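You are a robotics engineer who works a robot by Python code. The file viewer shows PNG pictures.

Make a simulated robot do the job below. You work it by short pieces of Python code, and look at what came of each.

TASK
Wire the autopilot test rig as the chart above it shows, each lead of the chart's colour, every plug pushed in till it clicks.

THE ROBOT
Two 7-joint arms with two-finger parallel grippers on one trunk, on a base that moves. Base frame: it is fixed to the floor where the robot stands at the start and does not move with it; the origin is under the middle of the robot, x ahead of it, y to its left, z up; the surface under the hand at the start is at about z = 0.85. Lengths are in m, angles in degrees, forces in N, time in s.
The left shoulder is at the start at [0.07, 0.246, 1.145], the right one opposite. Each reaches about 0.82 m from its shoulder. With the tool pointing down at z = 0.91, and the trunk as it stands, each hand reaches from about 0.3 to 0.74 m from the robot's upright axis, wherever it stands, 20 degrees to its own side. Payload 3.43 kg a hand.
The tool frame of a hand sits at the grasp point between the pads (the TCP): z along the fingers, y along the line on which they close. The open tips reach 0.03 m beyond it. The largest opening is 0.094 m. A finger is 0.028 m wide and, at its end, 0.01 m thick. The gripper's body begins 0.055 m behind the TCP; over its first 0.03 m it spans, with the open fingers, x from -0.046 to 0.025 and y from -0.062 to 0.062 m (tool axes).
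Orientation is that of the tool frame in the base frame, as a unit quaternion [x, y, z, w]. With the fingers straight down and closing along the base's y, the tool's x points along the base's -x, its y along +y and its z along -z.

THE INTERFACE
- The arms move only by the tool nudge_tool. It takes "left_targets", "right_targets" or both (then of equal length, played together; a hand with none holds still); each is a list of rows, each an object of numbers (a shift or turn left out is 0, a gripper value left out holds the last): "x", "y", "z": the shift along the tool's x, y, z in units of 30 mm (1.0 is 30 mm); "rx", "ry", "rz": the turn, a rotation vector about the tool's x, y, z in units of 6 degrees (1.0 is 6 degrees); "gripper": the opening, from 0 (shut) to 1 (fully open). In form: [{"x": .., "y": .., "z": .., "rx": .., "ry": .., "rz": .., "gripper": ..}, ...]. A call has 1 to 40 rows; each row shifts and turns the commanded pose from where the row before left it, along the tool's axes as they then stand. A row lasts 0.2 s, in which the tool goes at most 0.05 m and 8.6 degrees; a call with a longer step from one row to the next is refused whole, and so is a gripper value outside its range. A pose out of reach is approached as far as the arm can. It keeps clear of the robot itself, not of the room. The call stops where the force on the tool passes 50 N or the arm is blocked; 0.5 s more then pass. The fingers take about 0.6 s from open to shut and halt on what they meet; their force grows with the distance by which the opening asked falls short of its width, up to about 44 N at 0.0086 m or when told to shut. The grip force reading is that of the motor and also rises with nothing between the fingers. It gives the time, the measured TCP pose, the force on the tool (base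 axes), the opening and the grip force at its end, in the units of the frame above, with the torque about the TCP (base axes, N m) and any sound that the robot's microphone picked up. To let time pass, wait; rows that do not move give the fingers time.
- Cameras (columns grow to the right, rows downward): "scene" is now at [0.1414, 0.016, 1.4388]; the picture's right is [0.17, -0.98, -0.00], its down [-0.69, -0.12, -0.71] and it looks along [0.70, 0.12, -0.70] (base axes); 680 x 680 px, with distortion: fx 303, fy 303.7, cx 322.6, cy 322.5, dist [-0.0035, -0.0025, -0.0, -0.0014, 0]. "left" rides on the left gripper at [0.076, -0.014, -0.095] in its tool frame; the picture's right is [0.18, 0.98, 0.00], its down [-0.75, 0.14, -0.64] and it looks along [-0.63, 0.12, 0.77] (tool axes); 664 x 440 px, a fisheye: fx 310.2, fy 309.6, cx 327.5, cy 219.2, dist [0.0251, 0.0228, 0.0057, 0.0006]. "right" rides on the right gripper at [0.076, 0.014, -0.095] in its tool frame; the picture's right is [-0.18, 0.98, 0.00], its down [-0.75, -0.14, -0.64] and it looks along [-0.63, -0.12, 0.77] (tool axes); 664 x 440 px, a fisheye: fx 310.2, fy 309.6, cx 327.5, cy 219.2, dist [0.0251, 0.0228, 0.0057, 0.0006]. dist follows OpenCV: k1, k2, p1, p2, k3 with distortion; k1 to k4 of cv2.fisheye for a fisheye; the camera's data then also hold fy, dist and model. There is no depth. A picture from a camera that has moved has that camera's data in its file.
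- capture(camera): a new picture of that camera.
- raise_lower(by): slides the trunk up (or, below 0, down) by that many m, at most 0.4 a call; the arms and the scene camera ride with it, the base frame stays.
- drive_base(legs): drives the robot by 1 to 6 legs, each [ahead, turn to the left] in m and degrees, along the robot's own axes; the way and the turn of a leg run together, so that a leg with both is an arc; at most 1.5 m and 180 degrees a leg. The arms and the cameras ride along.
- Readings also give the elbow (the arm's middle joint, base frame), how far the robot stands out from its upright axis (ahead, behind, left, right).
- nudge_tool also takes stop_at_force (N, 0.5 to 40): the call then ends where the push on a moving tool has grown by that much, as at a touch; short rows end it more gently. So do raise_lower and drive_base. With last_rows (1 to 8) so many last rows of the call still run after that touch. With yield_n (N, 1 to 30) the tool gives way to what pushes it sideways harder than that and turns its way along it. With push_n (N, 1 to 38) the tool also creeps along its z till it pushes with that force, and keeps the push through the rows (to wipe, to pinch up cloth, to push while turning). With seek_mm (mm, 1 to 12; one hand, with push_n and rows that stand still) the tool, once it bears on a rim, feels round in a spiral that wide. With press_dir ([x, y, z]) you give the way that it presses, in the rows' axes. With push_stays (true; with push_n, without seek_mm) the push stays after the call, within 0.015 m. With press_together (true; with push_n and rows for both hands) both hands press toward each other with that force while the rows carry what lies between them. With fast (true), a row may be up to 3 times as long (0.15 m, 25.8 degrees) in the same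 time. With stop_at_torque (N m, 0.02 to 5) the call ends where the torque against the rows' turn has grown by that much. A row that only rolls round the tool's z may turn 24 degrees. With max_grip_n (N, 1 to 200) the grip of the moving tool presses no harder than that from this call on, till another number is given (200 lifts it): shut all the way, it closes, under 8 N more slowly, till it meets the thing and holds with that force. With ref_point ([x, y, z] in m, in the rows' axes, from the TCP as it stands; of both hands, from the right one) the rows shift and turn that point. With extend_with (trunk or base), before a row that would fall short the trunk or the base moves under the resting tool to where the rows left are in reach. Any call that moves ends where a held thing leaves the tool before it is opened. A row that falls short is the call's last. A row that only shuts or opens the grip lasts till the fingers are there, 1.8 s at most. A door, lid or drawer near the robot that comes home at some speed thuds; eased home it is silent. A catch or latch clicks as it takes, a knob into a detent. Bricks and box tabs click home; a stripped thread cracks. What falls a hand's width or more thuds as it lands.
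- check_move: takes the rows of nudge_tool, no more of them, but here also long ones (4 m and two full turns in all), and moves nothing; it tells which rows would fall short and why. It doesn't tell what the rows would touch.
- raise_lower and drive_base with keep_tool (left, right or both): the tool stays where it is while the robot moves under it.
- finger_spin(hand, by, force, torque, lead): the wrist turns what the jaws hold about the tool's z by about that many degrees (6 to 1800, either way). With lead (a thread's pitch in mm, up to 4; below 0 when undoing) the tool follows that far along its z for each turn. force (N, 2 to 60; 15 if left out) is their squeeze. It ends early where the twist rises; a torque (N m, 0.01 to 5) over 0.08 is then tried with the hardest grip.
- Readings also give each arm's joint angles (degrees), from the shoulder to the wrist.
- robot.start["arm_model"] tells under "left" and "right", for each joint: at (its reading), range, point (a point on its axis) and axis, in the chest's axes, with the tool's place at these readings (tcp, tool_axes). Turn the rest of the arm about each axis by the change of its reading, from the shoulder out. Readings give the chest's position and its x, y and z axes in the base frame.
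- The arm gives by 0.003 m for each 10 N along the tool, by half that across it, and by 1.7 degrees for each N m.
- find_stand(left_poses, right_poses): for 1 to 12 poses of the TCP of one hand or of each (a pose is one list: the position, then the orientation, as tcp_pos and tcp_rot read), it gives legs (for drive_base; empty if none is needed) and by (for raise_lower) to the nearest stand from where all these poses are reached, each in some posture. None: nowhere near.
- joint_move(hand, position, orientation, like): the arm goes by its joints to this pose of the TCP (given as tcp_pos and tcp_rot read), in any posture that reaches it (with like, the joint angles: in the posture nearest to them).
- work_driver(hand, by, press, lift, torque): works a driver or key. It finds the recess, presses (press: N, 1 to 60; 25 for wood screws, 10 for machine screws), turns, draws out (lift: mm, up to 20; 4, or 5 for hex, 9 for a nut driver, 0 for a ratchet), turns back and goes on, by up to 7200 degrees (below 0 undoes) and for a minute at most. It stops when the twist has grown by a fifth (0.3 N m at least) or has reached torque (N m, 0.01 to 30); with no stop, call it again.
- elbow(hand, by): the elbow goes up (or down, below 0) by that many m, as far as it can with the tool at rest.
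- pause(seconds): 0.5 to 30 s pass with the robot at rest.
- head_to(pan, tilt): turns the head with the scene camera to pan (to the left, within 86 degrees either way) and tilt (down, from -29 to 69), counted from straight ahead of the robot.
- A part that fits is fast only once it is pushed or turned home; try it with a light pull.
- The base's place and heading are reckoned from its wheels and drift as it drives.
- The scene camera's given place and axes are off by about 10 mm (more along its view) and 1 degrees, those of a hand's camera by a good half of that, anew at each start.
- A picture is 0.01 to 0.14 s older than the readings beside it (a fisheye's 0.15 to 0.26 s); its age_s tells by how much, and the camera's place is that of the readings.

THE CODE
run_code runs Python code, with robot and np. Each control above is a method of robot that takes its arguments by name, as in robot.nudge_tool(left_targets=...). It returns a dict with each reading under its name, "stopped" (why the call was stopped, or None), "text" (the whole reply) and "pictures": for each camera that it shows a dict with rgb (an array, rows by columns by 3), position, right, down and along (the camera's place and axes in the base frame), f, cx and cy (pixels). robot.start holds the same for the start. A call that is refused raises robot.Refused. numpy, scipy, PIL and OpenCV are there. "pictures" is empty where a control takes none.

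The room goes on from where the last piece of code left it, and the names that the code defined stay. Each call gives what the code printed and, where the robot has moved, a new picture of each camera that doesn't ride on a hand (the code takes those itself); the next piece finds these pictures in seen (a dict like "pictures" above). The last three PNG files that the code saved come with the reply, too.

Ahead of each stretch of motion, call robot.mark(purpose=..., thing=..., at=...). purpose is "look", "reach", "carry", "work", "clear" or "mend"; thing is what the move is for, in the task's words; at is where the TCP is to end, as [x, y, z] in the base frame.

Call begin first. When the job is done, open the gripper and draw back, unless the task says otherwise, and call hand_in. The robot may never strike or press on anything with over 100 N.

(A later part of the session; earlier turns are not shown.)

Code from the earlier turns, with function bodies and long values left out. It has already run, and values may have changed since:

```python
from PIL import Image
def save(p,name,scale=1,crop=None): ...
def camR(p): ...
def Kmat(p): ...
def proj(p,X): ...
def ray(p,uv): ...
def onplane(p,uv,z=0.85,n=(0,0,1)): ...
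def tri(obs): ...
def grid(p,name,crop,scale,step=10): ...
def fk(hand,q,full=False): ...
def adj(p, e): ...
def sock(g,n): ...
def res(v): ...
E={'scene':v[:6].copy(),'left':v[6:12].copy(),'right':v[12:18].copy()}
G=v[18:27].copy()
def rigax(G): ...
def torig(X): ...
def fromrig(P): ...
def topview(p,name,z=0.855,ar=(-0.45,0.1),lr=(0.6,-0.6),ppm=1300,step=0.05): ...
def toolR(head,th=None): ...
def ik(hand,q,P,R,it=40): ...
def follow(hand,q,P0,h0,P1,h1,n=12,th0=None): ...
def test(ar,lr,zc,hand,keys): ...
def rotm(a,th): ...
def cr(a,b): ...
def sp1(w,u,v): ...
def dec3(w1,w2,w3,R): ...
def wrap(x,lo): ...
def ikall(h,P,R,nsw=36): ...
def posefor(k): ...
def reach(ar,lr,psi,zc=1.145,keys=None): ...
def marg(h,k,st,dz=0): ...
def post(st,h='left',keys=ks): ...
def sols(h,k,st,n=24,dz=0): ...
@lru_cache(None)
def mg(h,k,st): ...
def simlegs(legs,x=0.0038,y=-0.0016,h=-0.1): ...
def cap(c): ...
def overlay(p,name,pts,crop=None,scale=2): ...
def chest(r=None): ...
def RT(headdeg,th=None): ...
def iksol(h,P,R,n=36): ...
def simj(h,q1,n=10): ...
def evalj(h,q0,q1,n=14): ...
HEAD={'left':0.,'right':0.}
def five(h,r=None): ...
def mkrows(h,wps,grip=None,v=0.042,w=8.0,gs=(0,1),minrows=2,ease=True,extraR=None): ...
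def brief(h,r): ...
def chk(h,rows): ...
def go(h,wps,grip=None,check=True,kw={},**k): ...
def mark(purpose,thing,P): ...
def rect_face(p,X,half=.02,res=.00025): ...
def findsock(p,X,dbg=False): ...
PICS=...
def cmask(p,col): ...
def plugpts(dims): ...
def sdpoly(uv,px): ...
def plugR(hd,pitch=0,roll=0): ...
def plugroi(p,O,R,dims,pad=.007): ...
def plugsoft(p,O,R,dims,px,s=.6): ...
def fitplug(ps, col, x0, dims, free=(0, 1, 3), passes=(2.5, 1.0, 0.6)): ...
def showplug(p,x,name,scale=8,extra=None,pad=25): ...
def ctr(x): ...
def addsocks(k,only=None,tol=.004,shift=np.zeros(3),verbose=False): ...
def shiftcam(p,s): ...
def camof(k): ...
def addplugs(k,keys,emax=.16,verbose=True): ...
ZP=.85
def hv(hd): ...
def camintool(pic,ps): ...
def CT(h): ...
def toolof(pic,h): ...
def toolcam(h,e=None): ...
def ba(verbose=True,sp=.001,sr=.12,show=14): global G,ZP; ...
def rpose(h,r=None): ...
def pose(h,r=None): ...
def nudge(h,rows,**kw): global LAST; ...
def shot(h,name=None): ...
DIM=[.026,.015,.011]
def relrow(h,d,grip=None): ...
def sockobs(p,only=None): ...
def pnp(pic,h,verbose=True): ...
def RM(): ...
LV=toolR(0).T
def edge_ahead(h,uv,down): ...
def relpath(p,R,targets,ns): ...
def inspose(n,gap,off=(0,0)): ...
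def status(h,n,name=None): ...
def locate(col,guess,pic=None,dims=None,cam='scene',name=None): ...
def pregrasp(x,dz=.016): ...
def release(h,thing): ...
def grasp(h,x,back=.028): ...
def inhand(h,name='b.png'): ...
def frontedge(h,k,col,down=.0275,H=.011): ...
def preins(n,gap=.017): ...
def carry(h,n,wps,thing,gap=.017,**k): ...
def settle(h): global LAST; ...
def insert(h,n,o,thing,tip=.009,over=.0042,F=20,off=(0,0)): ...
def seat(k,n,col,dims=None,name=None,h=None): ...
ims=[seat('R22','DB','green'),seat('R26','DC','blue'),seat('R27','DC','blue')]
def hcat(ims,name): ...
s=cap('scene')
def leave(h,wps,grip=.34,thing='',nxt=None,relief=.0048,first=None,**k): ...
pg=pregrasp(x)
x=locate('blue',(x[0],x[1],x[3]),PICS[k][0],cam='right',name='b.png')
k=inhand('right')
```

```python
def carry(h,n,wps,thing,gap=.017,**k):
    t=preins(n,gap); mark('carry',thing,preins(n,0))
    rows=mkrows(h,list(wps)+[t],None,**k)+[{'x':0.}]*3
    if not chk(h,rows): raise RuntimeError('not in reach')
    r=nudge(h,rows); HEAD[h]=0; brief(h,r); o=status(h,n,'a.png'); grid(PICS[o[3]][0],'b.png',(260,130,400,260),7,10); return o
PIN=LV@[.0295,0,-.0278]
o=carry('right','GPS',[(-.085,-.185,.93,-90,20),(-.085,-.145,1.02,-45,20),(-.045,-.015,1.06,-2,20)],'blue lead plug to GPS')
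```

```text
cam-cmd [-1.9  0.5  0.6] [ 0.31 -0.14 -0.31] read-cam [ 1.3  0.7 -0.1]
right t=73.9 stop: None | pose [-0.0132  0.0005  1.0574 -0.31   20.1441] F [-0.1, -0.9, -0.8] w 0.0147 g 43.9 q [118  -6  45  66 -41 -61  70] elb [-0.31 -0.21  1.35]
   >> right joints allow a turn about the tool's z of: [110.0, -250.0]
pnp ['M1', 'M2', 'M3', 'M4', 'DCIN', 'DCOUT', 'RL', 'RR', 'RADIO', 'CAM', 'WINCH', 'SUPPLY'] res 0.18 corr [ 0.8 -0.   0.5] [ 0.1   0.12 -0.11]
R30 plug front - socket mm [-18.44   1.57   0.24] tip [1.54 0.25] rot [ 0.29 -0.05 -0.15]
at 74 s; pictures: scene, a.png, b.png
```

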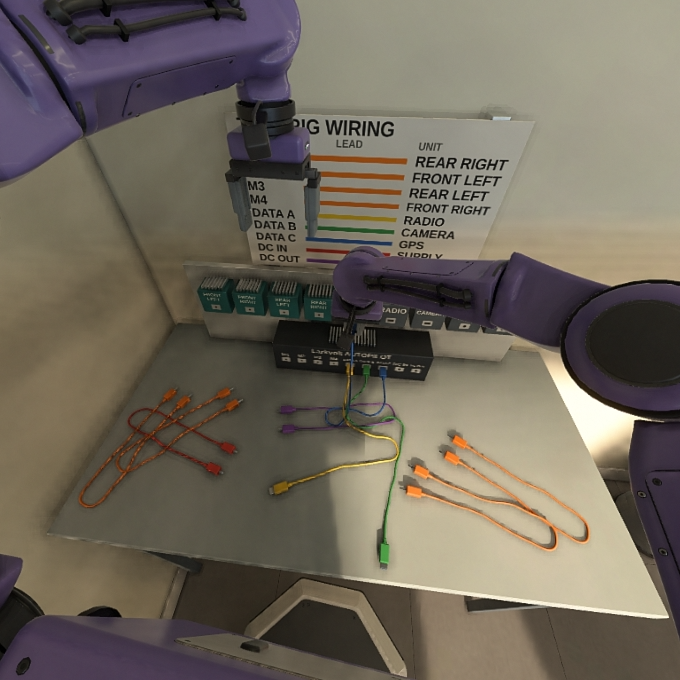

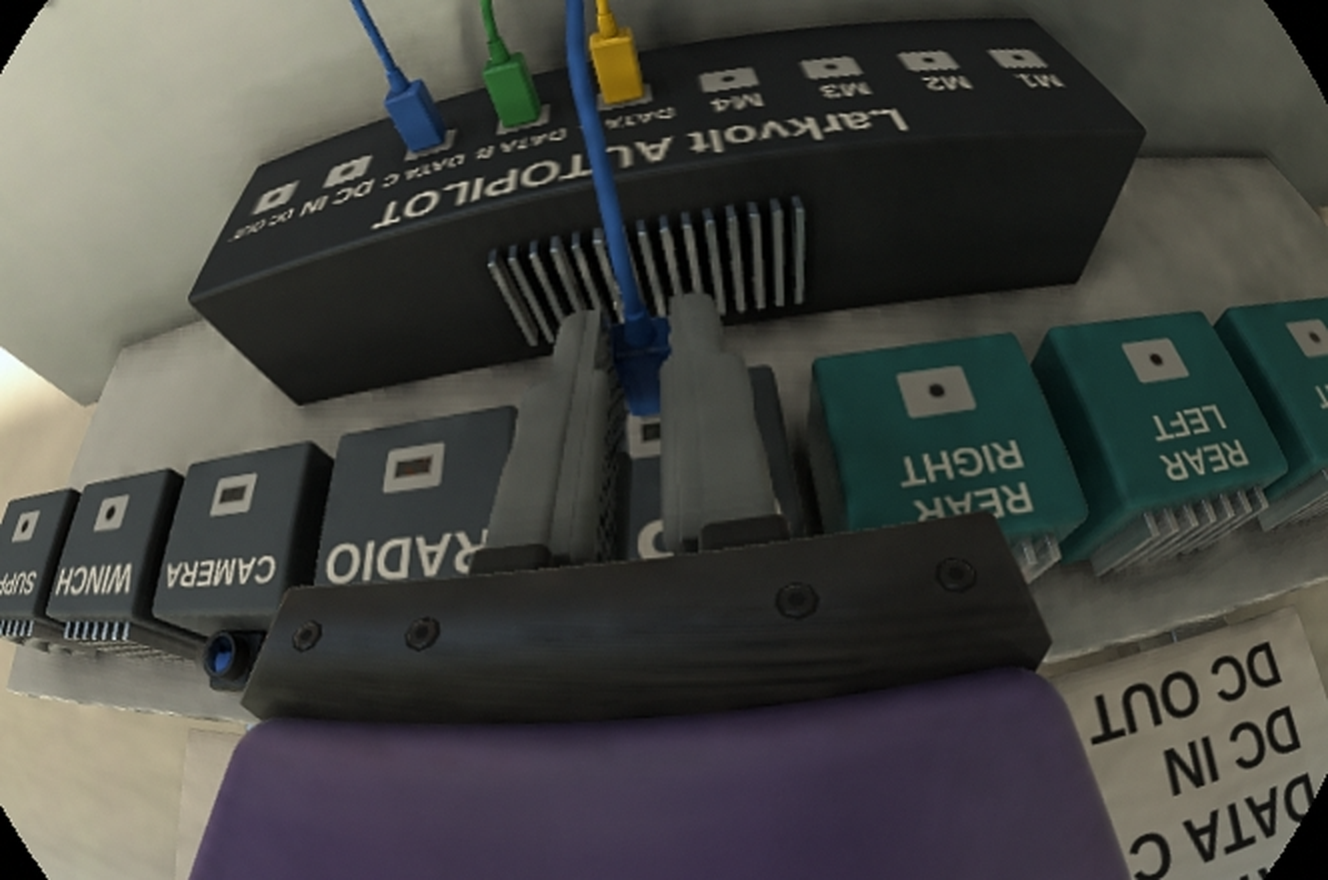

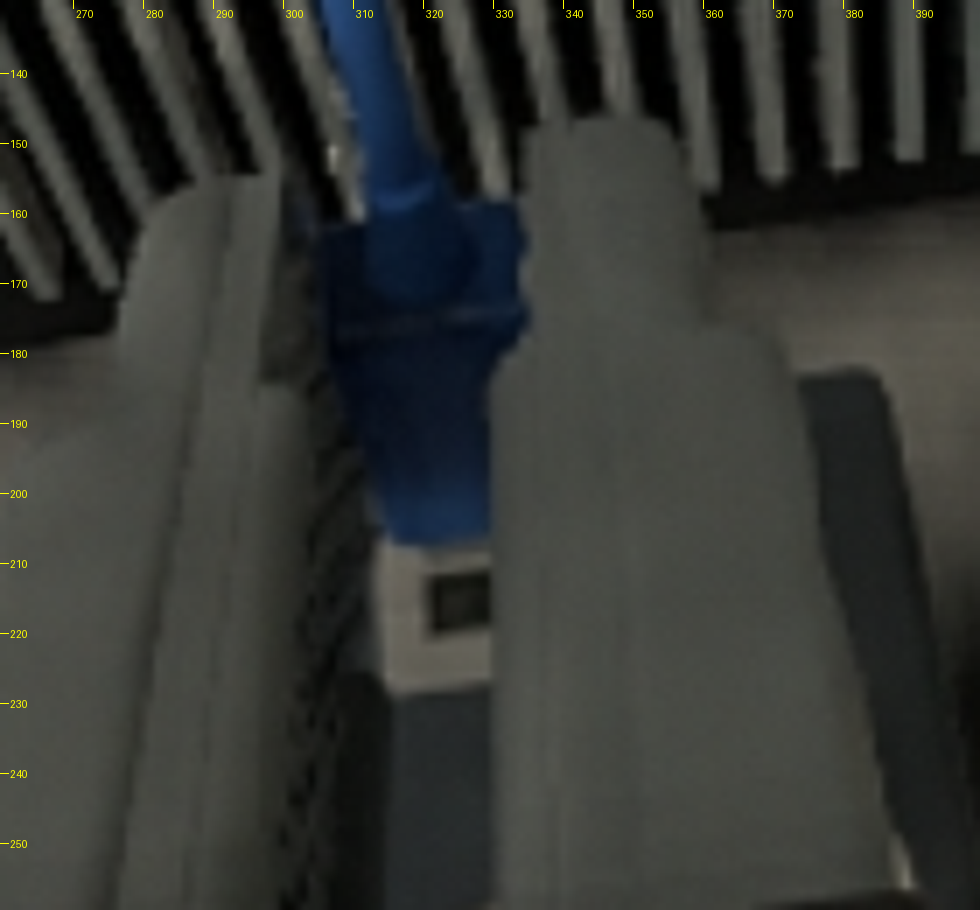

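```python
o=insert('right','GPS',o,'blue lead plug into GPS')
s=cap('scene'); topview(adj(s,E['scene']),'c.png',ZP,ar=(-.42,.05),lr=(.3,-.35),ppm=2200)
```

```text
cam-cmd [-4.8  0.9  0.8] [-0.34  0.63  0.49] read-cam [ 1.1 -0.1 -0.1]
right t=76.9 stop: None | pose [ 0.0046 -0.0001  1.058   0.3286 19.4569] F [-14.2, -4.5, 1.5] w 0.0147 g 44.3 q [114  -8  45  57 -39 -65  66] elb [-0.31 -0.2   1.33]
   >> right joints allow a turn about the tool's z of: [120.0, -250.0]
   >> heard: snap
pnp ['M1', 'M2', 'M3', 'M4', 'DCIN', 'DCOUT', 'RL', 'RR', 'RADIO', 'CAM', 'WINCH'] res 0.28 corr [ 0.1 -0.3  1.1] [ 0.02  0.09 -0.  ]
R31 plug front - socket mm [-0.58  0.15  0.06] tip [ 0.21 -0.03] rot [-0.27  0.55  0.41]
at 77 s; pictures: scene, b.png, c.png
```

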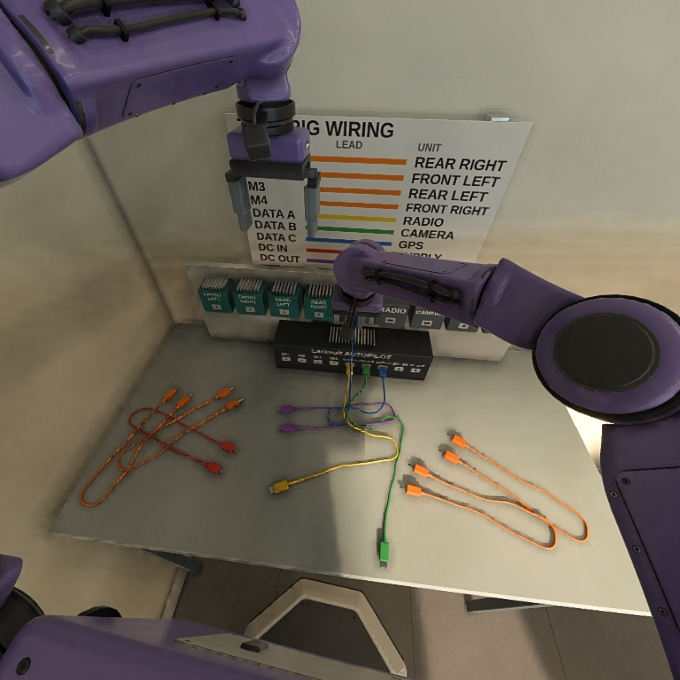

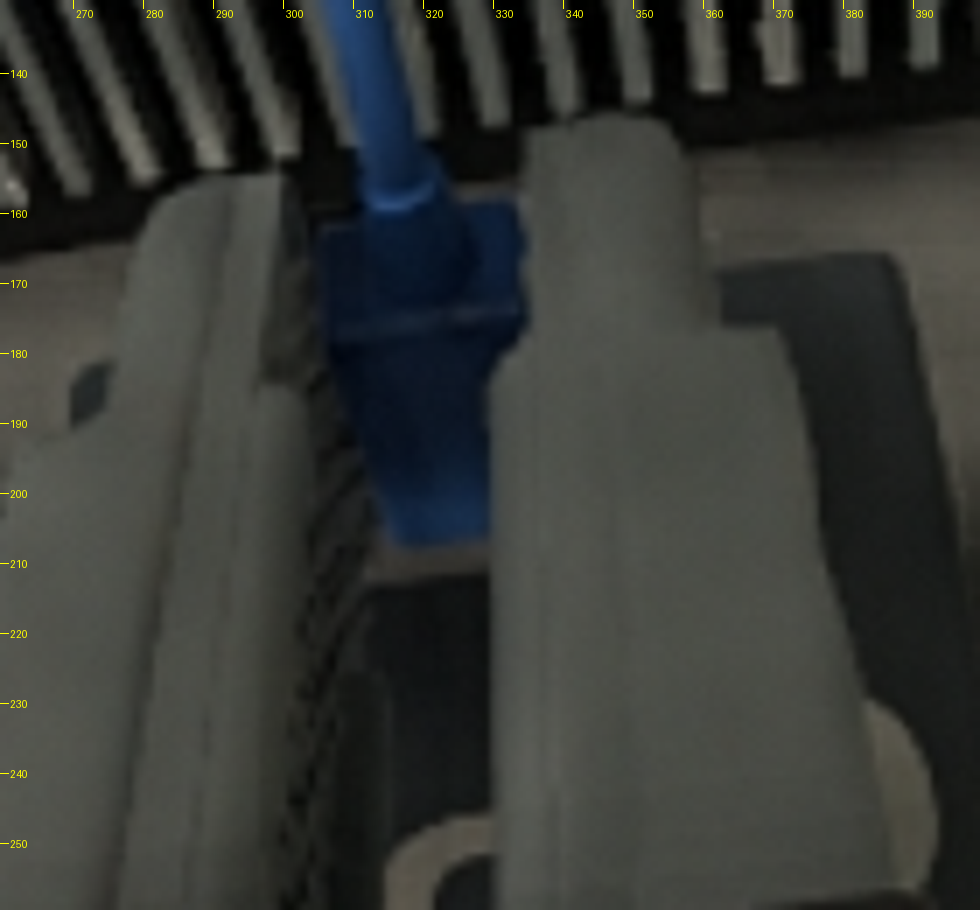

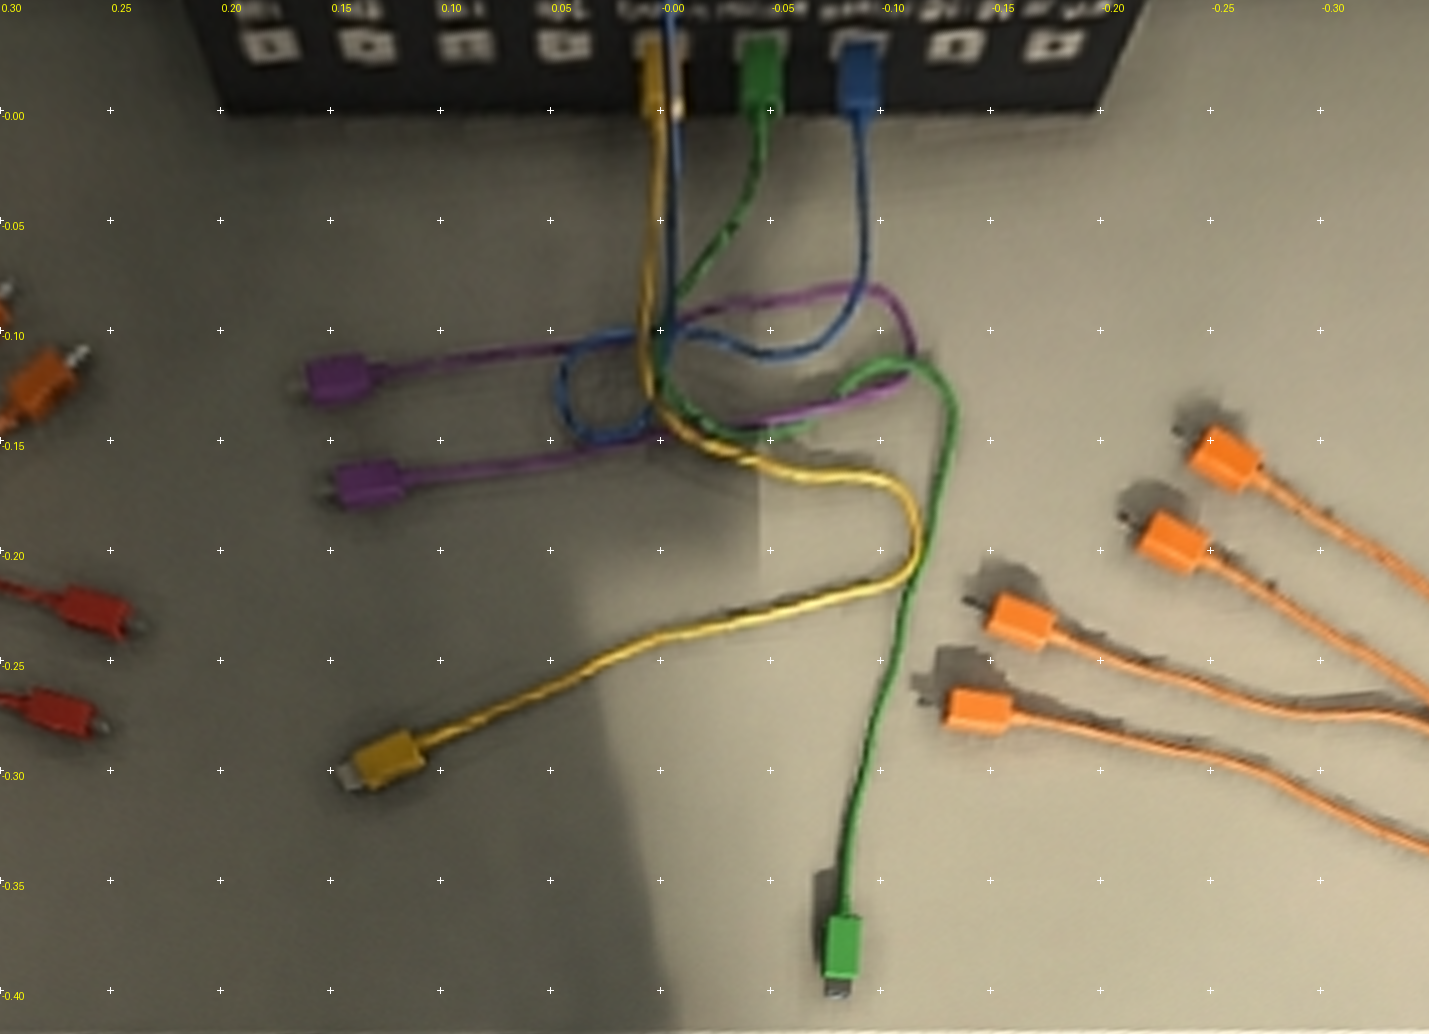

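```python
r=leave('right',[(-.055,-.095,1.075,0,16),(-.098,-.111,.96,0,12),(-.0985,-.111,.915,0,12)],grip=.17,thing='blue lead plug',nxt='purple lead',relief=.0055)
k=shot('right','a.png'); topview(adj(PICS[k][0],E['right']),'b.png',.852,ar=(-.16,-.04),lr=(-.04,-.18),ppm=8000,step=.01)
```

```text
cam-cmd [ 5.9 -0.1 -0.5] [ 0.01 -0.64 -0.  ] read-cam [ 1.1  0.3 -1.2]
   cam-cmd [ 0.4 -1.2 -0.5] [ 0.23  0.11 -0.14] read-cam [ 0.3  0.8 -0.3]
right t=80.3 stop: None | pose [-0.0981 -0.1122  0.9145 -0.1435 11.8907] F [0.0, -0.4, -1.3] w 0.0156 g 0.1 q [115   7  33  91 -58 -41  72] elb [-0.31 -0.28  1.33]
   >> right joints allow a turn about the tool's z of: [150.0, -250.0]
at 80 s; pictures: scene, a.png, b.png
```

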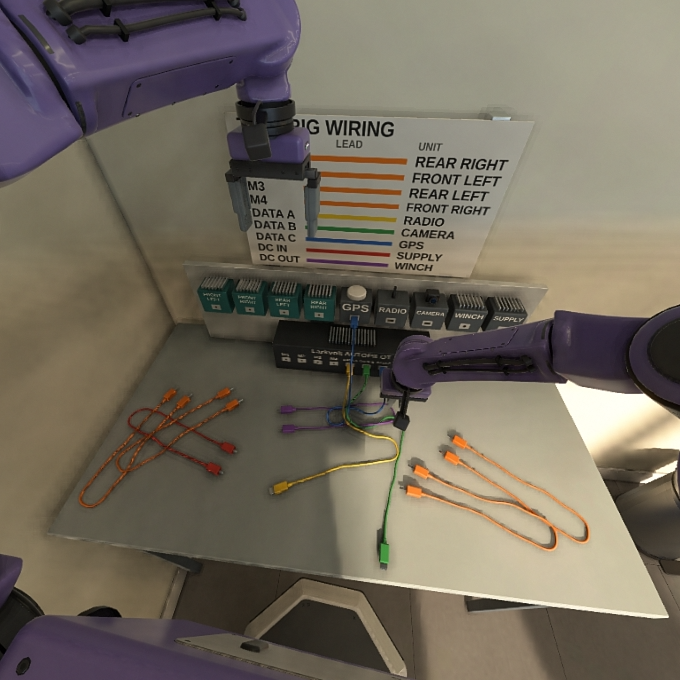

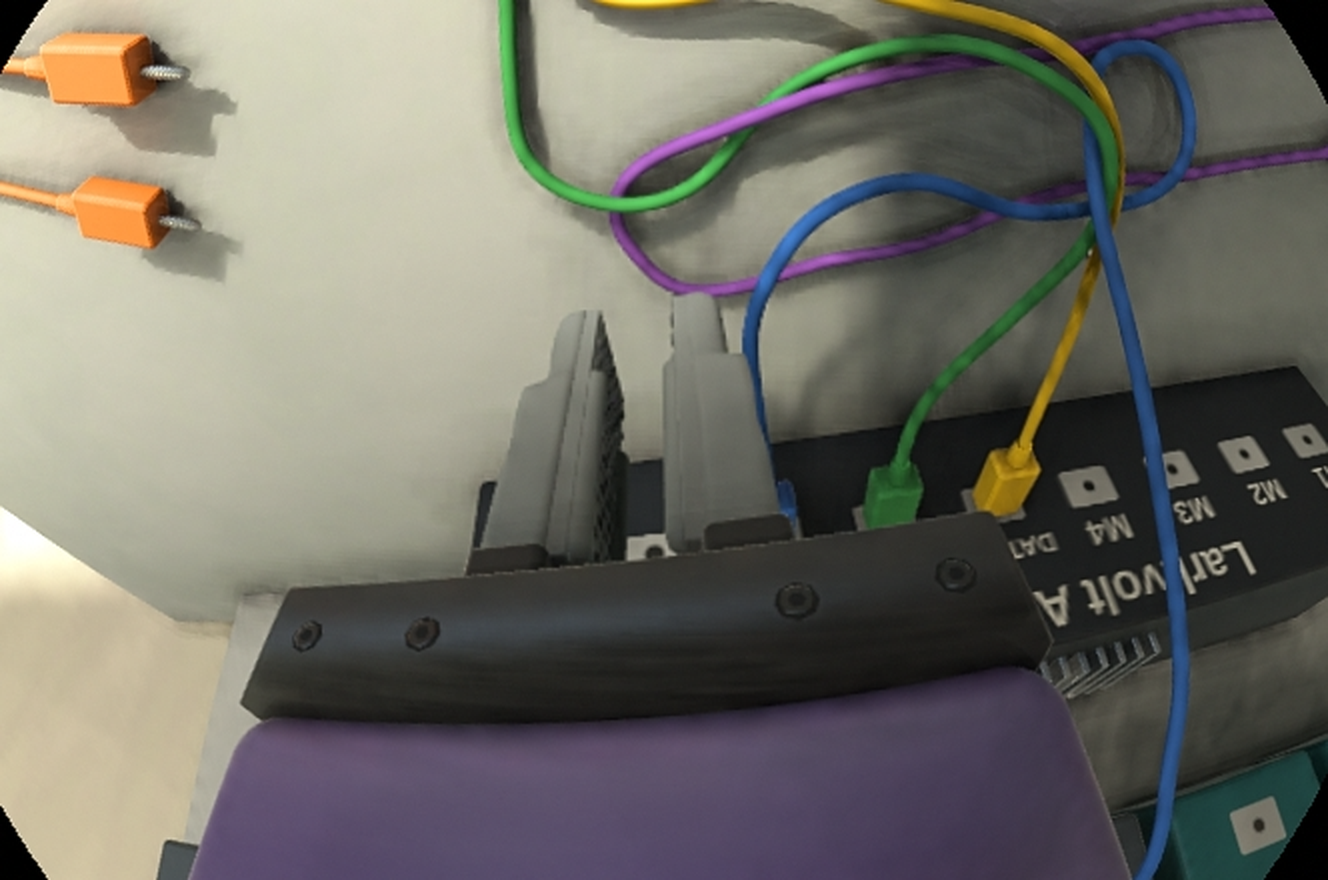

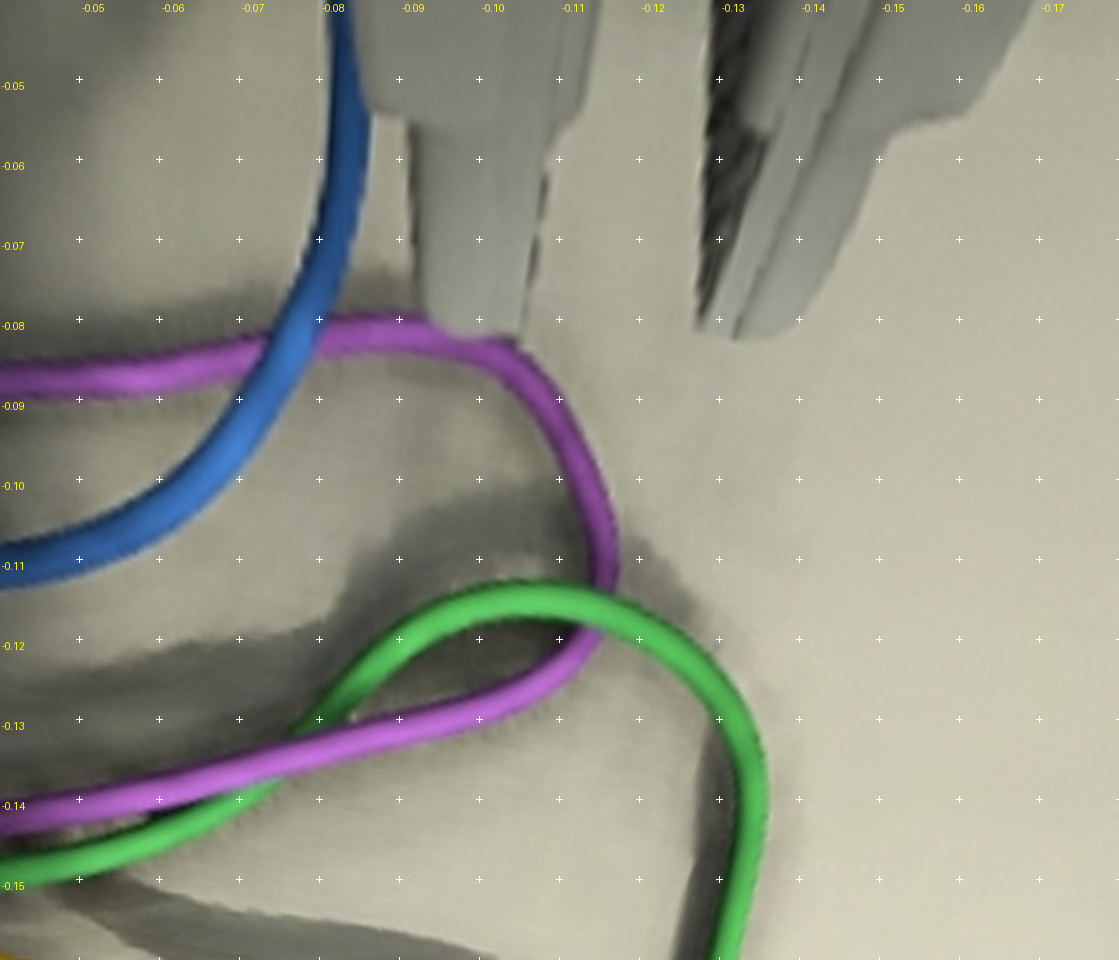

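```python
p,R=pose('right'); Rg=RT(10,12); t=np.array([-.110,-.1145,0])+.0075*hv(10)
mark('reach','purple lead',[t[0],t[1],.883])
rows=relpath(p,R,[(fromrig([t[0],t[1],.8875])[0],Rg),(fromrig([t[0],t[1],.876])[0],Rg)],[6,7])
up=dict(zip('xyz',[float(v) for v in Rg.T@[0,0,.0002]/.03]))
r=nudge('right',rows+[up,{'gripper':.01}],stop_at_force=2.5,last_rows=2); HEAD['right']=10; brief('right',r)
k=inhand('right')
if r['right_gripper_width']>.002 and r['right_gripper_width']<.0055:
    mark('carry','purple lead',[-.085,-.46,.886])
    r=go('right',[(-.10,-.14,.892,10,12),(-.092,-.285,.893,5,12)],v=.02); k=shot('right','a.png')
    s=cap('scene'); topview(adj(s,E['scene']),'c.png',ZP,ar=(-.42,.05),lr=(.3,-.35),ppm=2200)
```

```text
cam-cmd [1.3 1.1 6.9] [-0.42  0.19 -0.12] read-cam [-0.5  0.7 -1.3]
right t=83.7 stop: None | pose [-0.1013 -0.1121  0.8831  9.8791 11.7437] F [0.1, -0.3, 0.2] w 0.0025 g 43.7 q [110   8  33  89 -63 -38  63] elb [-0.3  -0.28  1.31]
   >> right joints allow a turn about the tool's z of: [170.0, -240.0]
   >> a touch in row 11; it went on from row 14
   cam-cmd [-2.  -0.5 -0.9] [ 0.16 -0.21  0.23] read-cam [ 2.4  0.6 -1.5]
right t=86.3 stop: None | pose [-0.094  -0.2855  0.8921  5.2341 12.2248] F [0.8, -0.1, -0.1] w 0.0025 g 44.2 q [114  32  27  92 -63 -37  45] elb [-0.35 -0.4   1.31]
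   >> right joints allow a turn about the tool's z of: [220.0, -220.0]
at 86 s; pictures: scene, b.png, a.png, c.png
```

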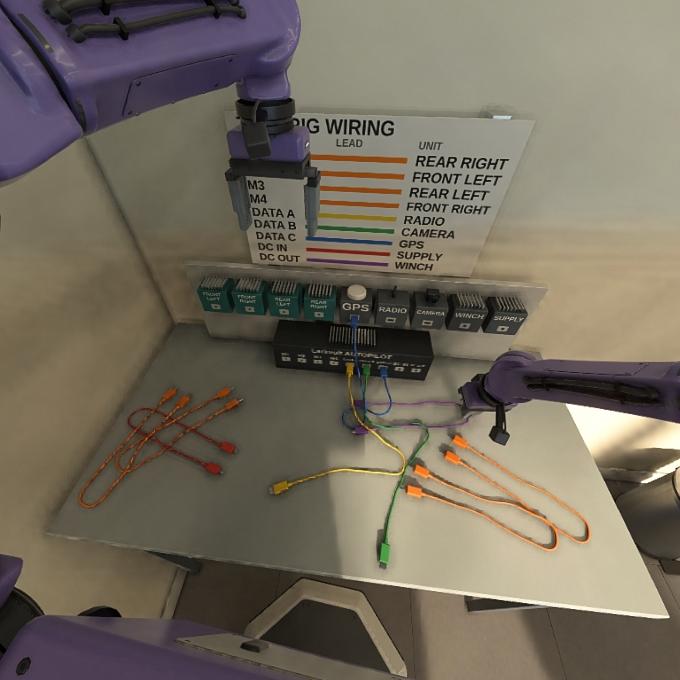

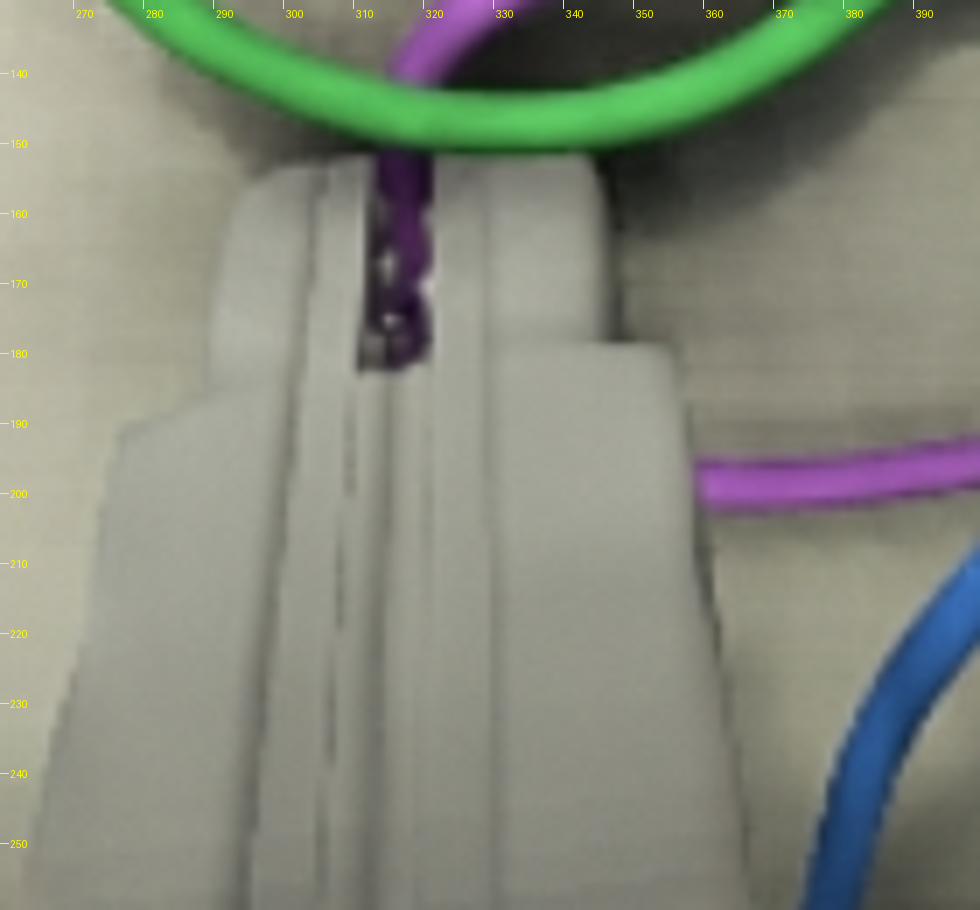

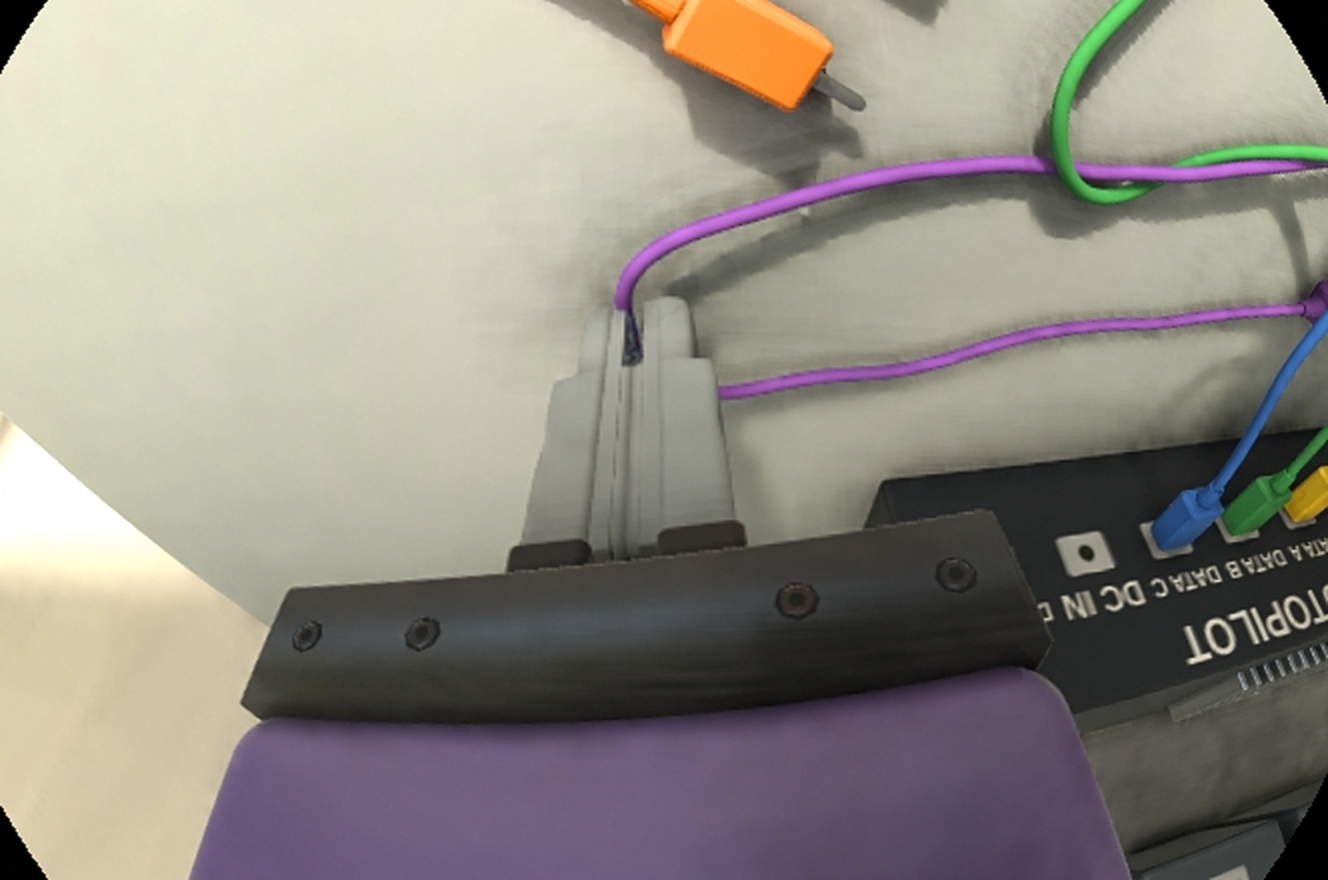

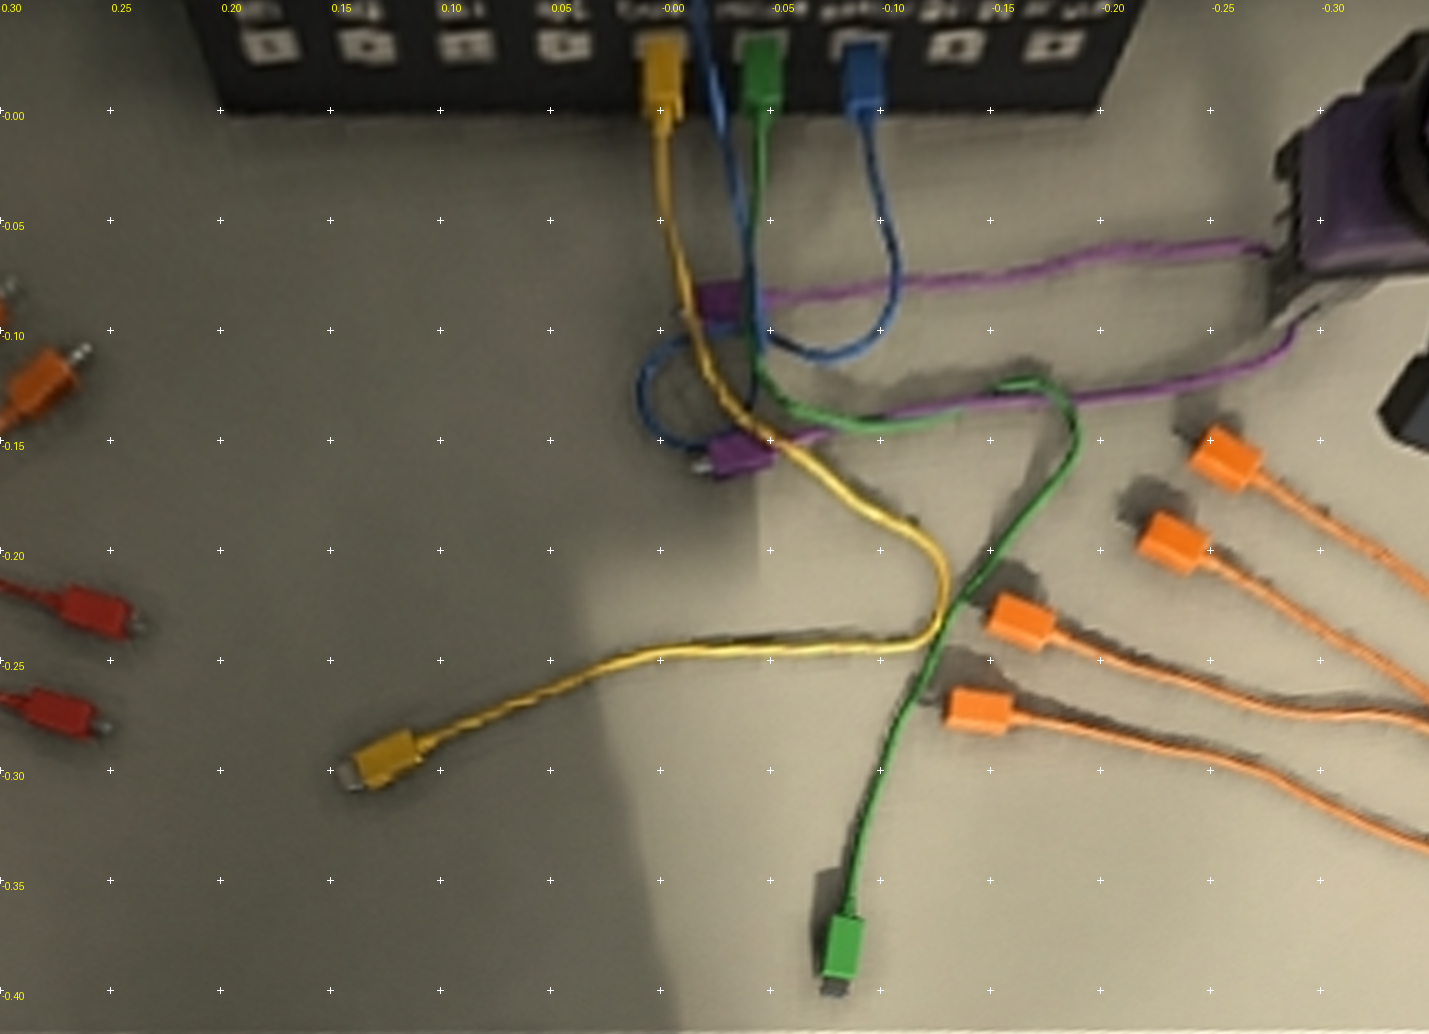

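```python
r=go('right',[(-.078,-.395,.895,3,12)],v=.016); k=shot('right','a.png')
s=cap('scene'); topview(adj(s,E['scene']),'c.png',ZP,ar=(-.42,.05),lr=(.2,-.5),ppm=2100)
```

```text
cam-cmd [ 0.8 -0.6  0. ] [ 0.13 -0.1  -0.18] read-cam [ 1.3  0.7 -1. ]
right t=88.5 stop: None | pose [-0.0772 -0.3956  0.895   2.8179 12.1094] F [-0.4, 0.5, 0.0] w 0.0025 g 44.4 q [110  43  30  81 -54 -44  26] elb [-0.38 -0.44  1.29]
   >> right joints allow a turn about the tool's z of: [220.0, -210.0]
at 88 s; pictures: scene, a.png, c.png
```

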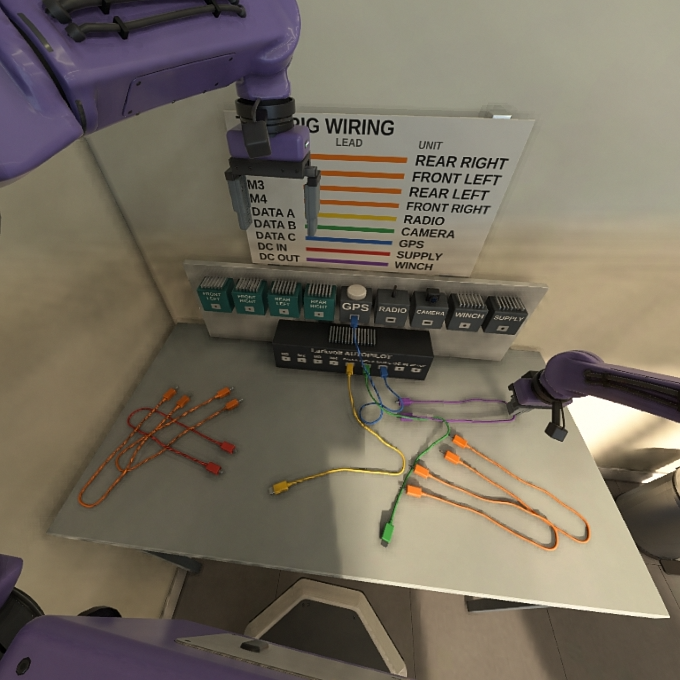

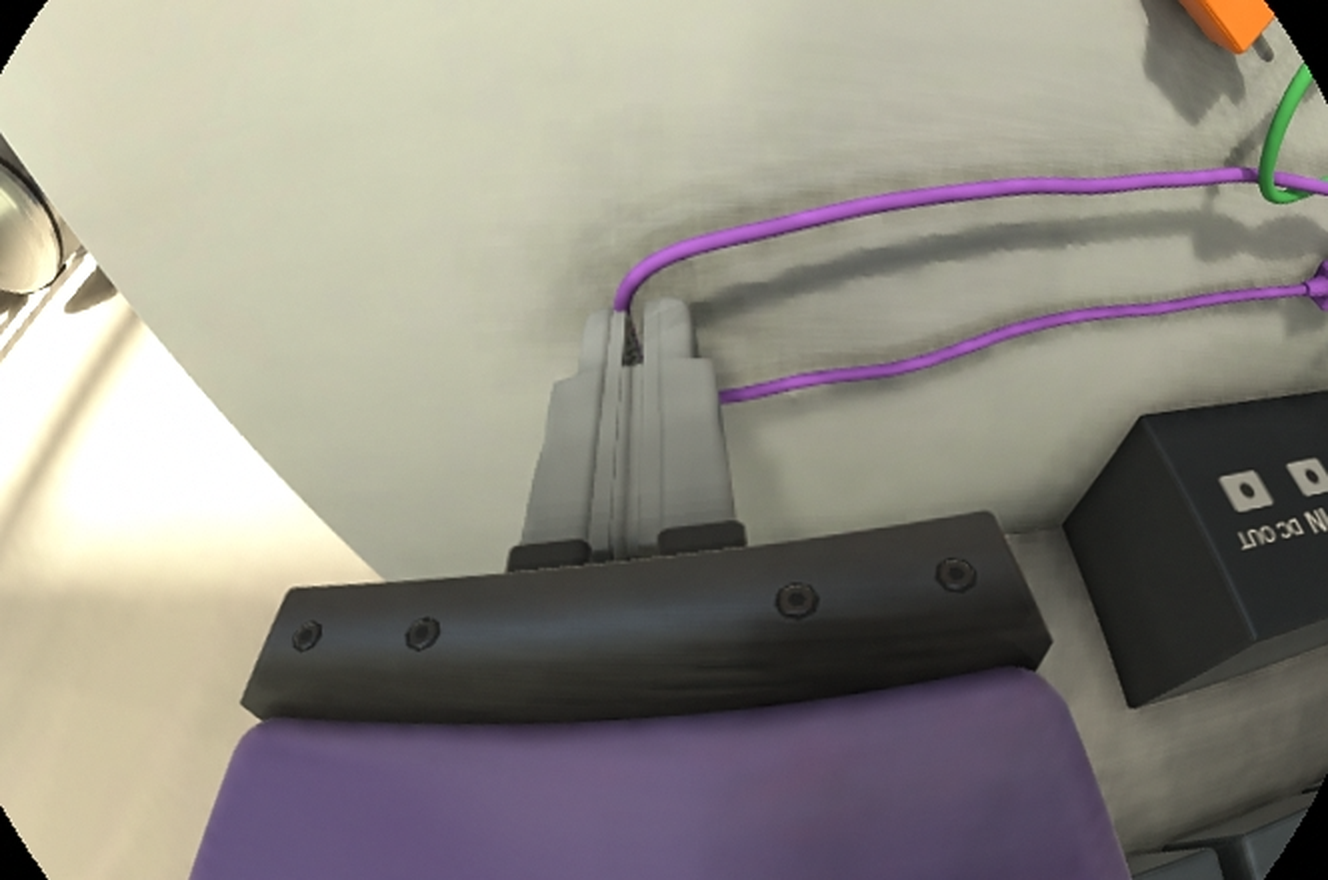

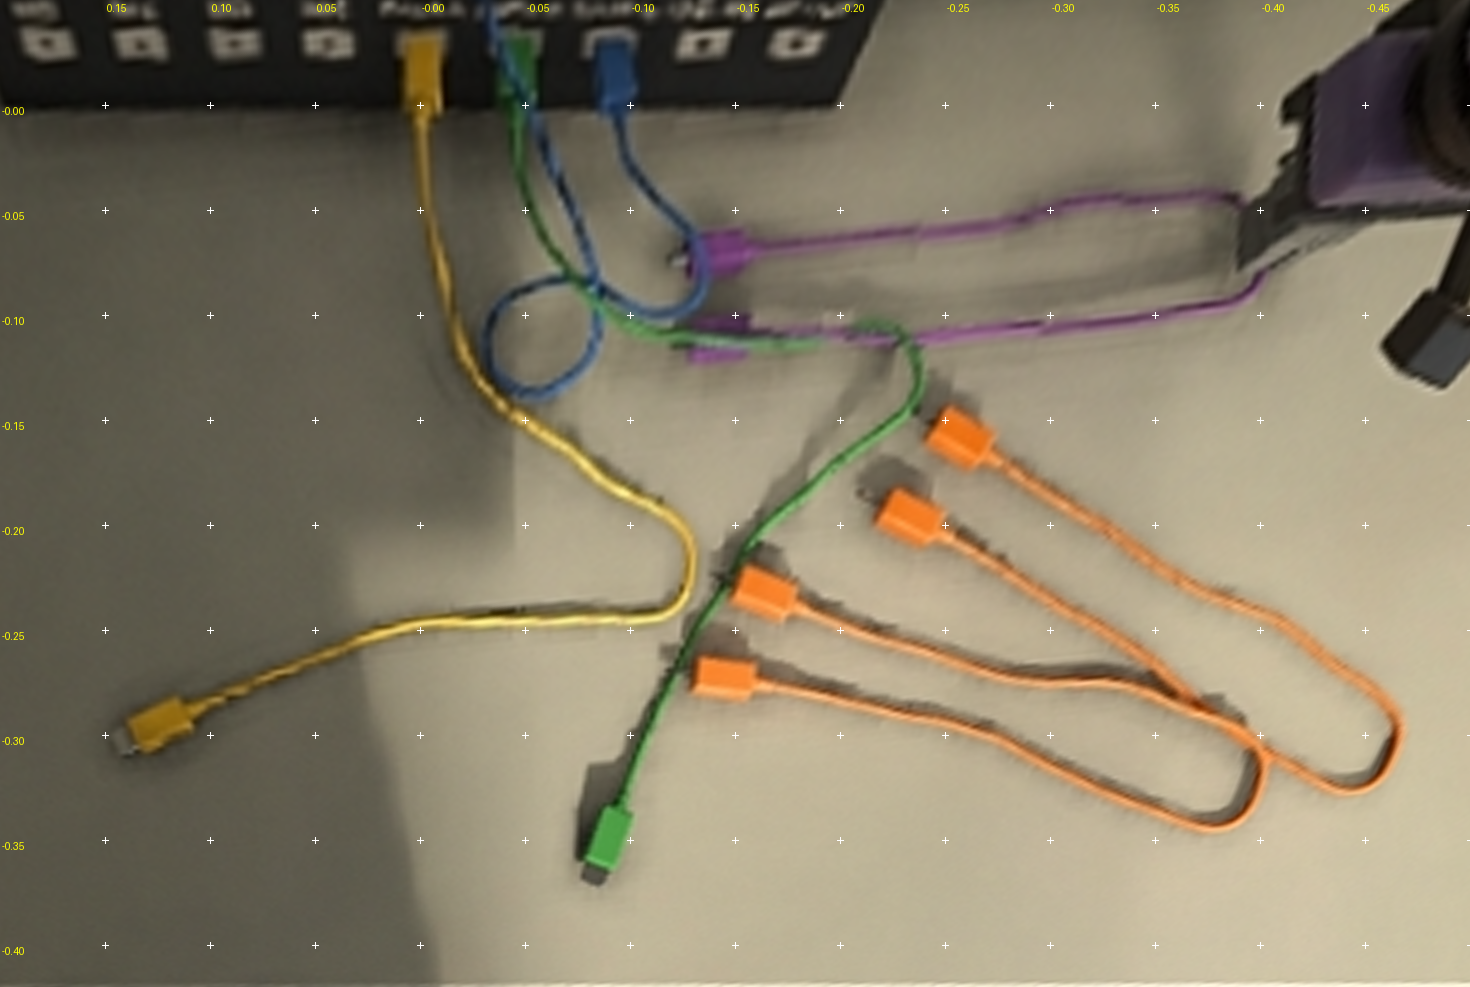

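```python
r=go('right',[(-.04,-.505,.895,10,12)],v=.008,kw=dict(stop_at_force=3)); k=shot('right','a.png')
s=cap('scene'); topview(adj(s,E['scene']),'c.png',ZP,ar=(-.42,.05),lr=(.15,-.55),ppm=2100)
```

```text
cam-cmd [ 0.2  0.5 -0.7] [ 0.08  0.31 -0.03] read-cam [ 1.5  1.3 -0.7]
right t=93.7 stop: None | pose [-0.0398 -0.5045  0.8943  9.9725 11.7077] F [-0.7, -0.2, 0.9] w 0.0025 g 43.9 q [ 94  44  43  49 -35 -58  -7] elb [-0.37 -0.44  1.23]
   >> right joints allow a turn about the tool's z of: [200.0, -170.0]
at 94 s; pictures: scene, a.png, c.png
```

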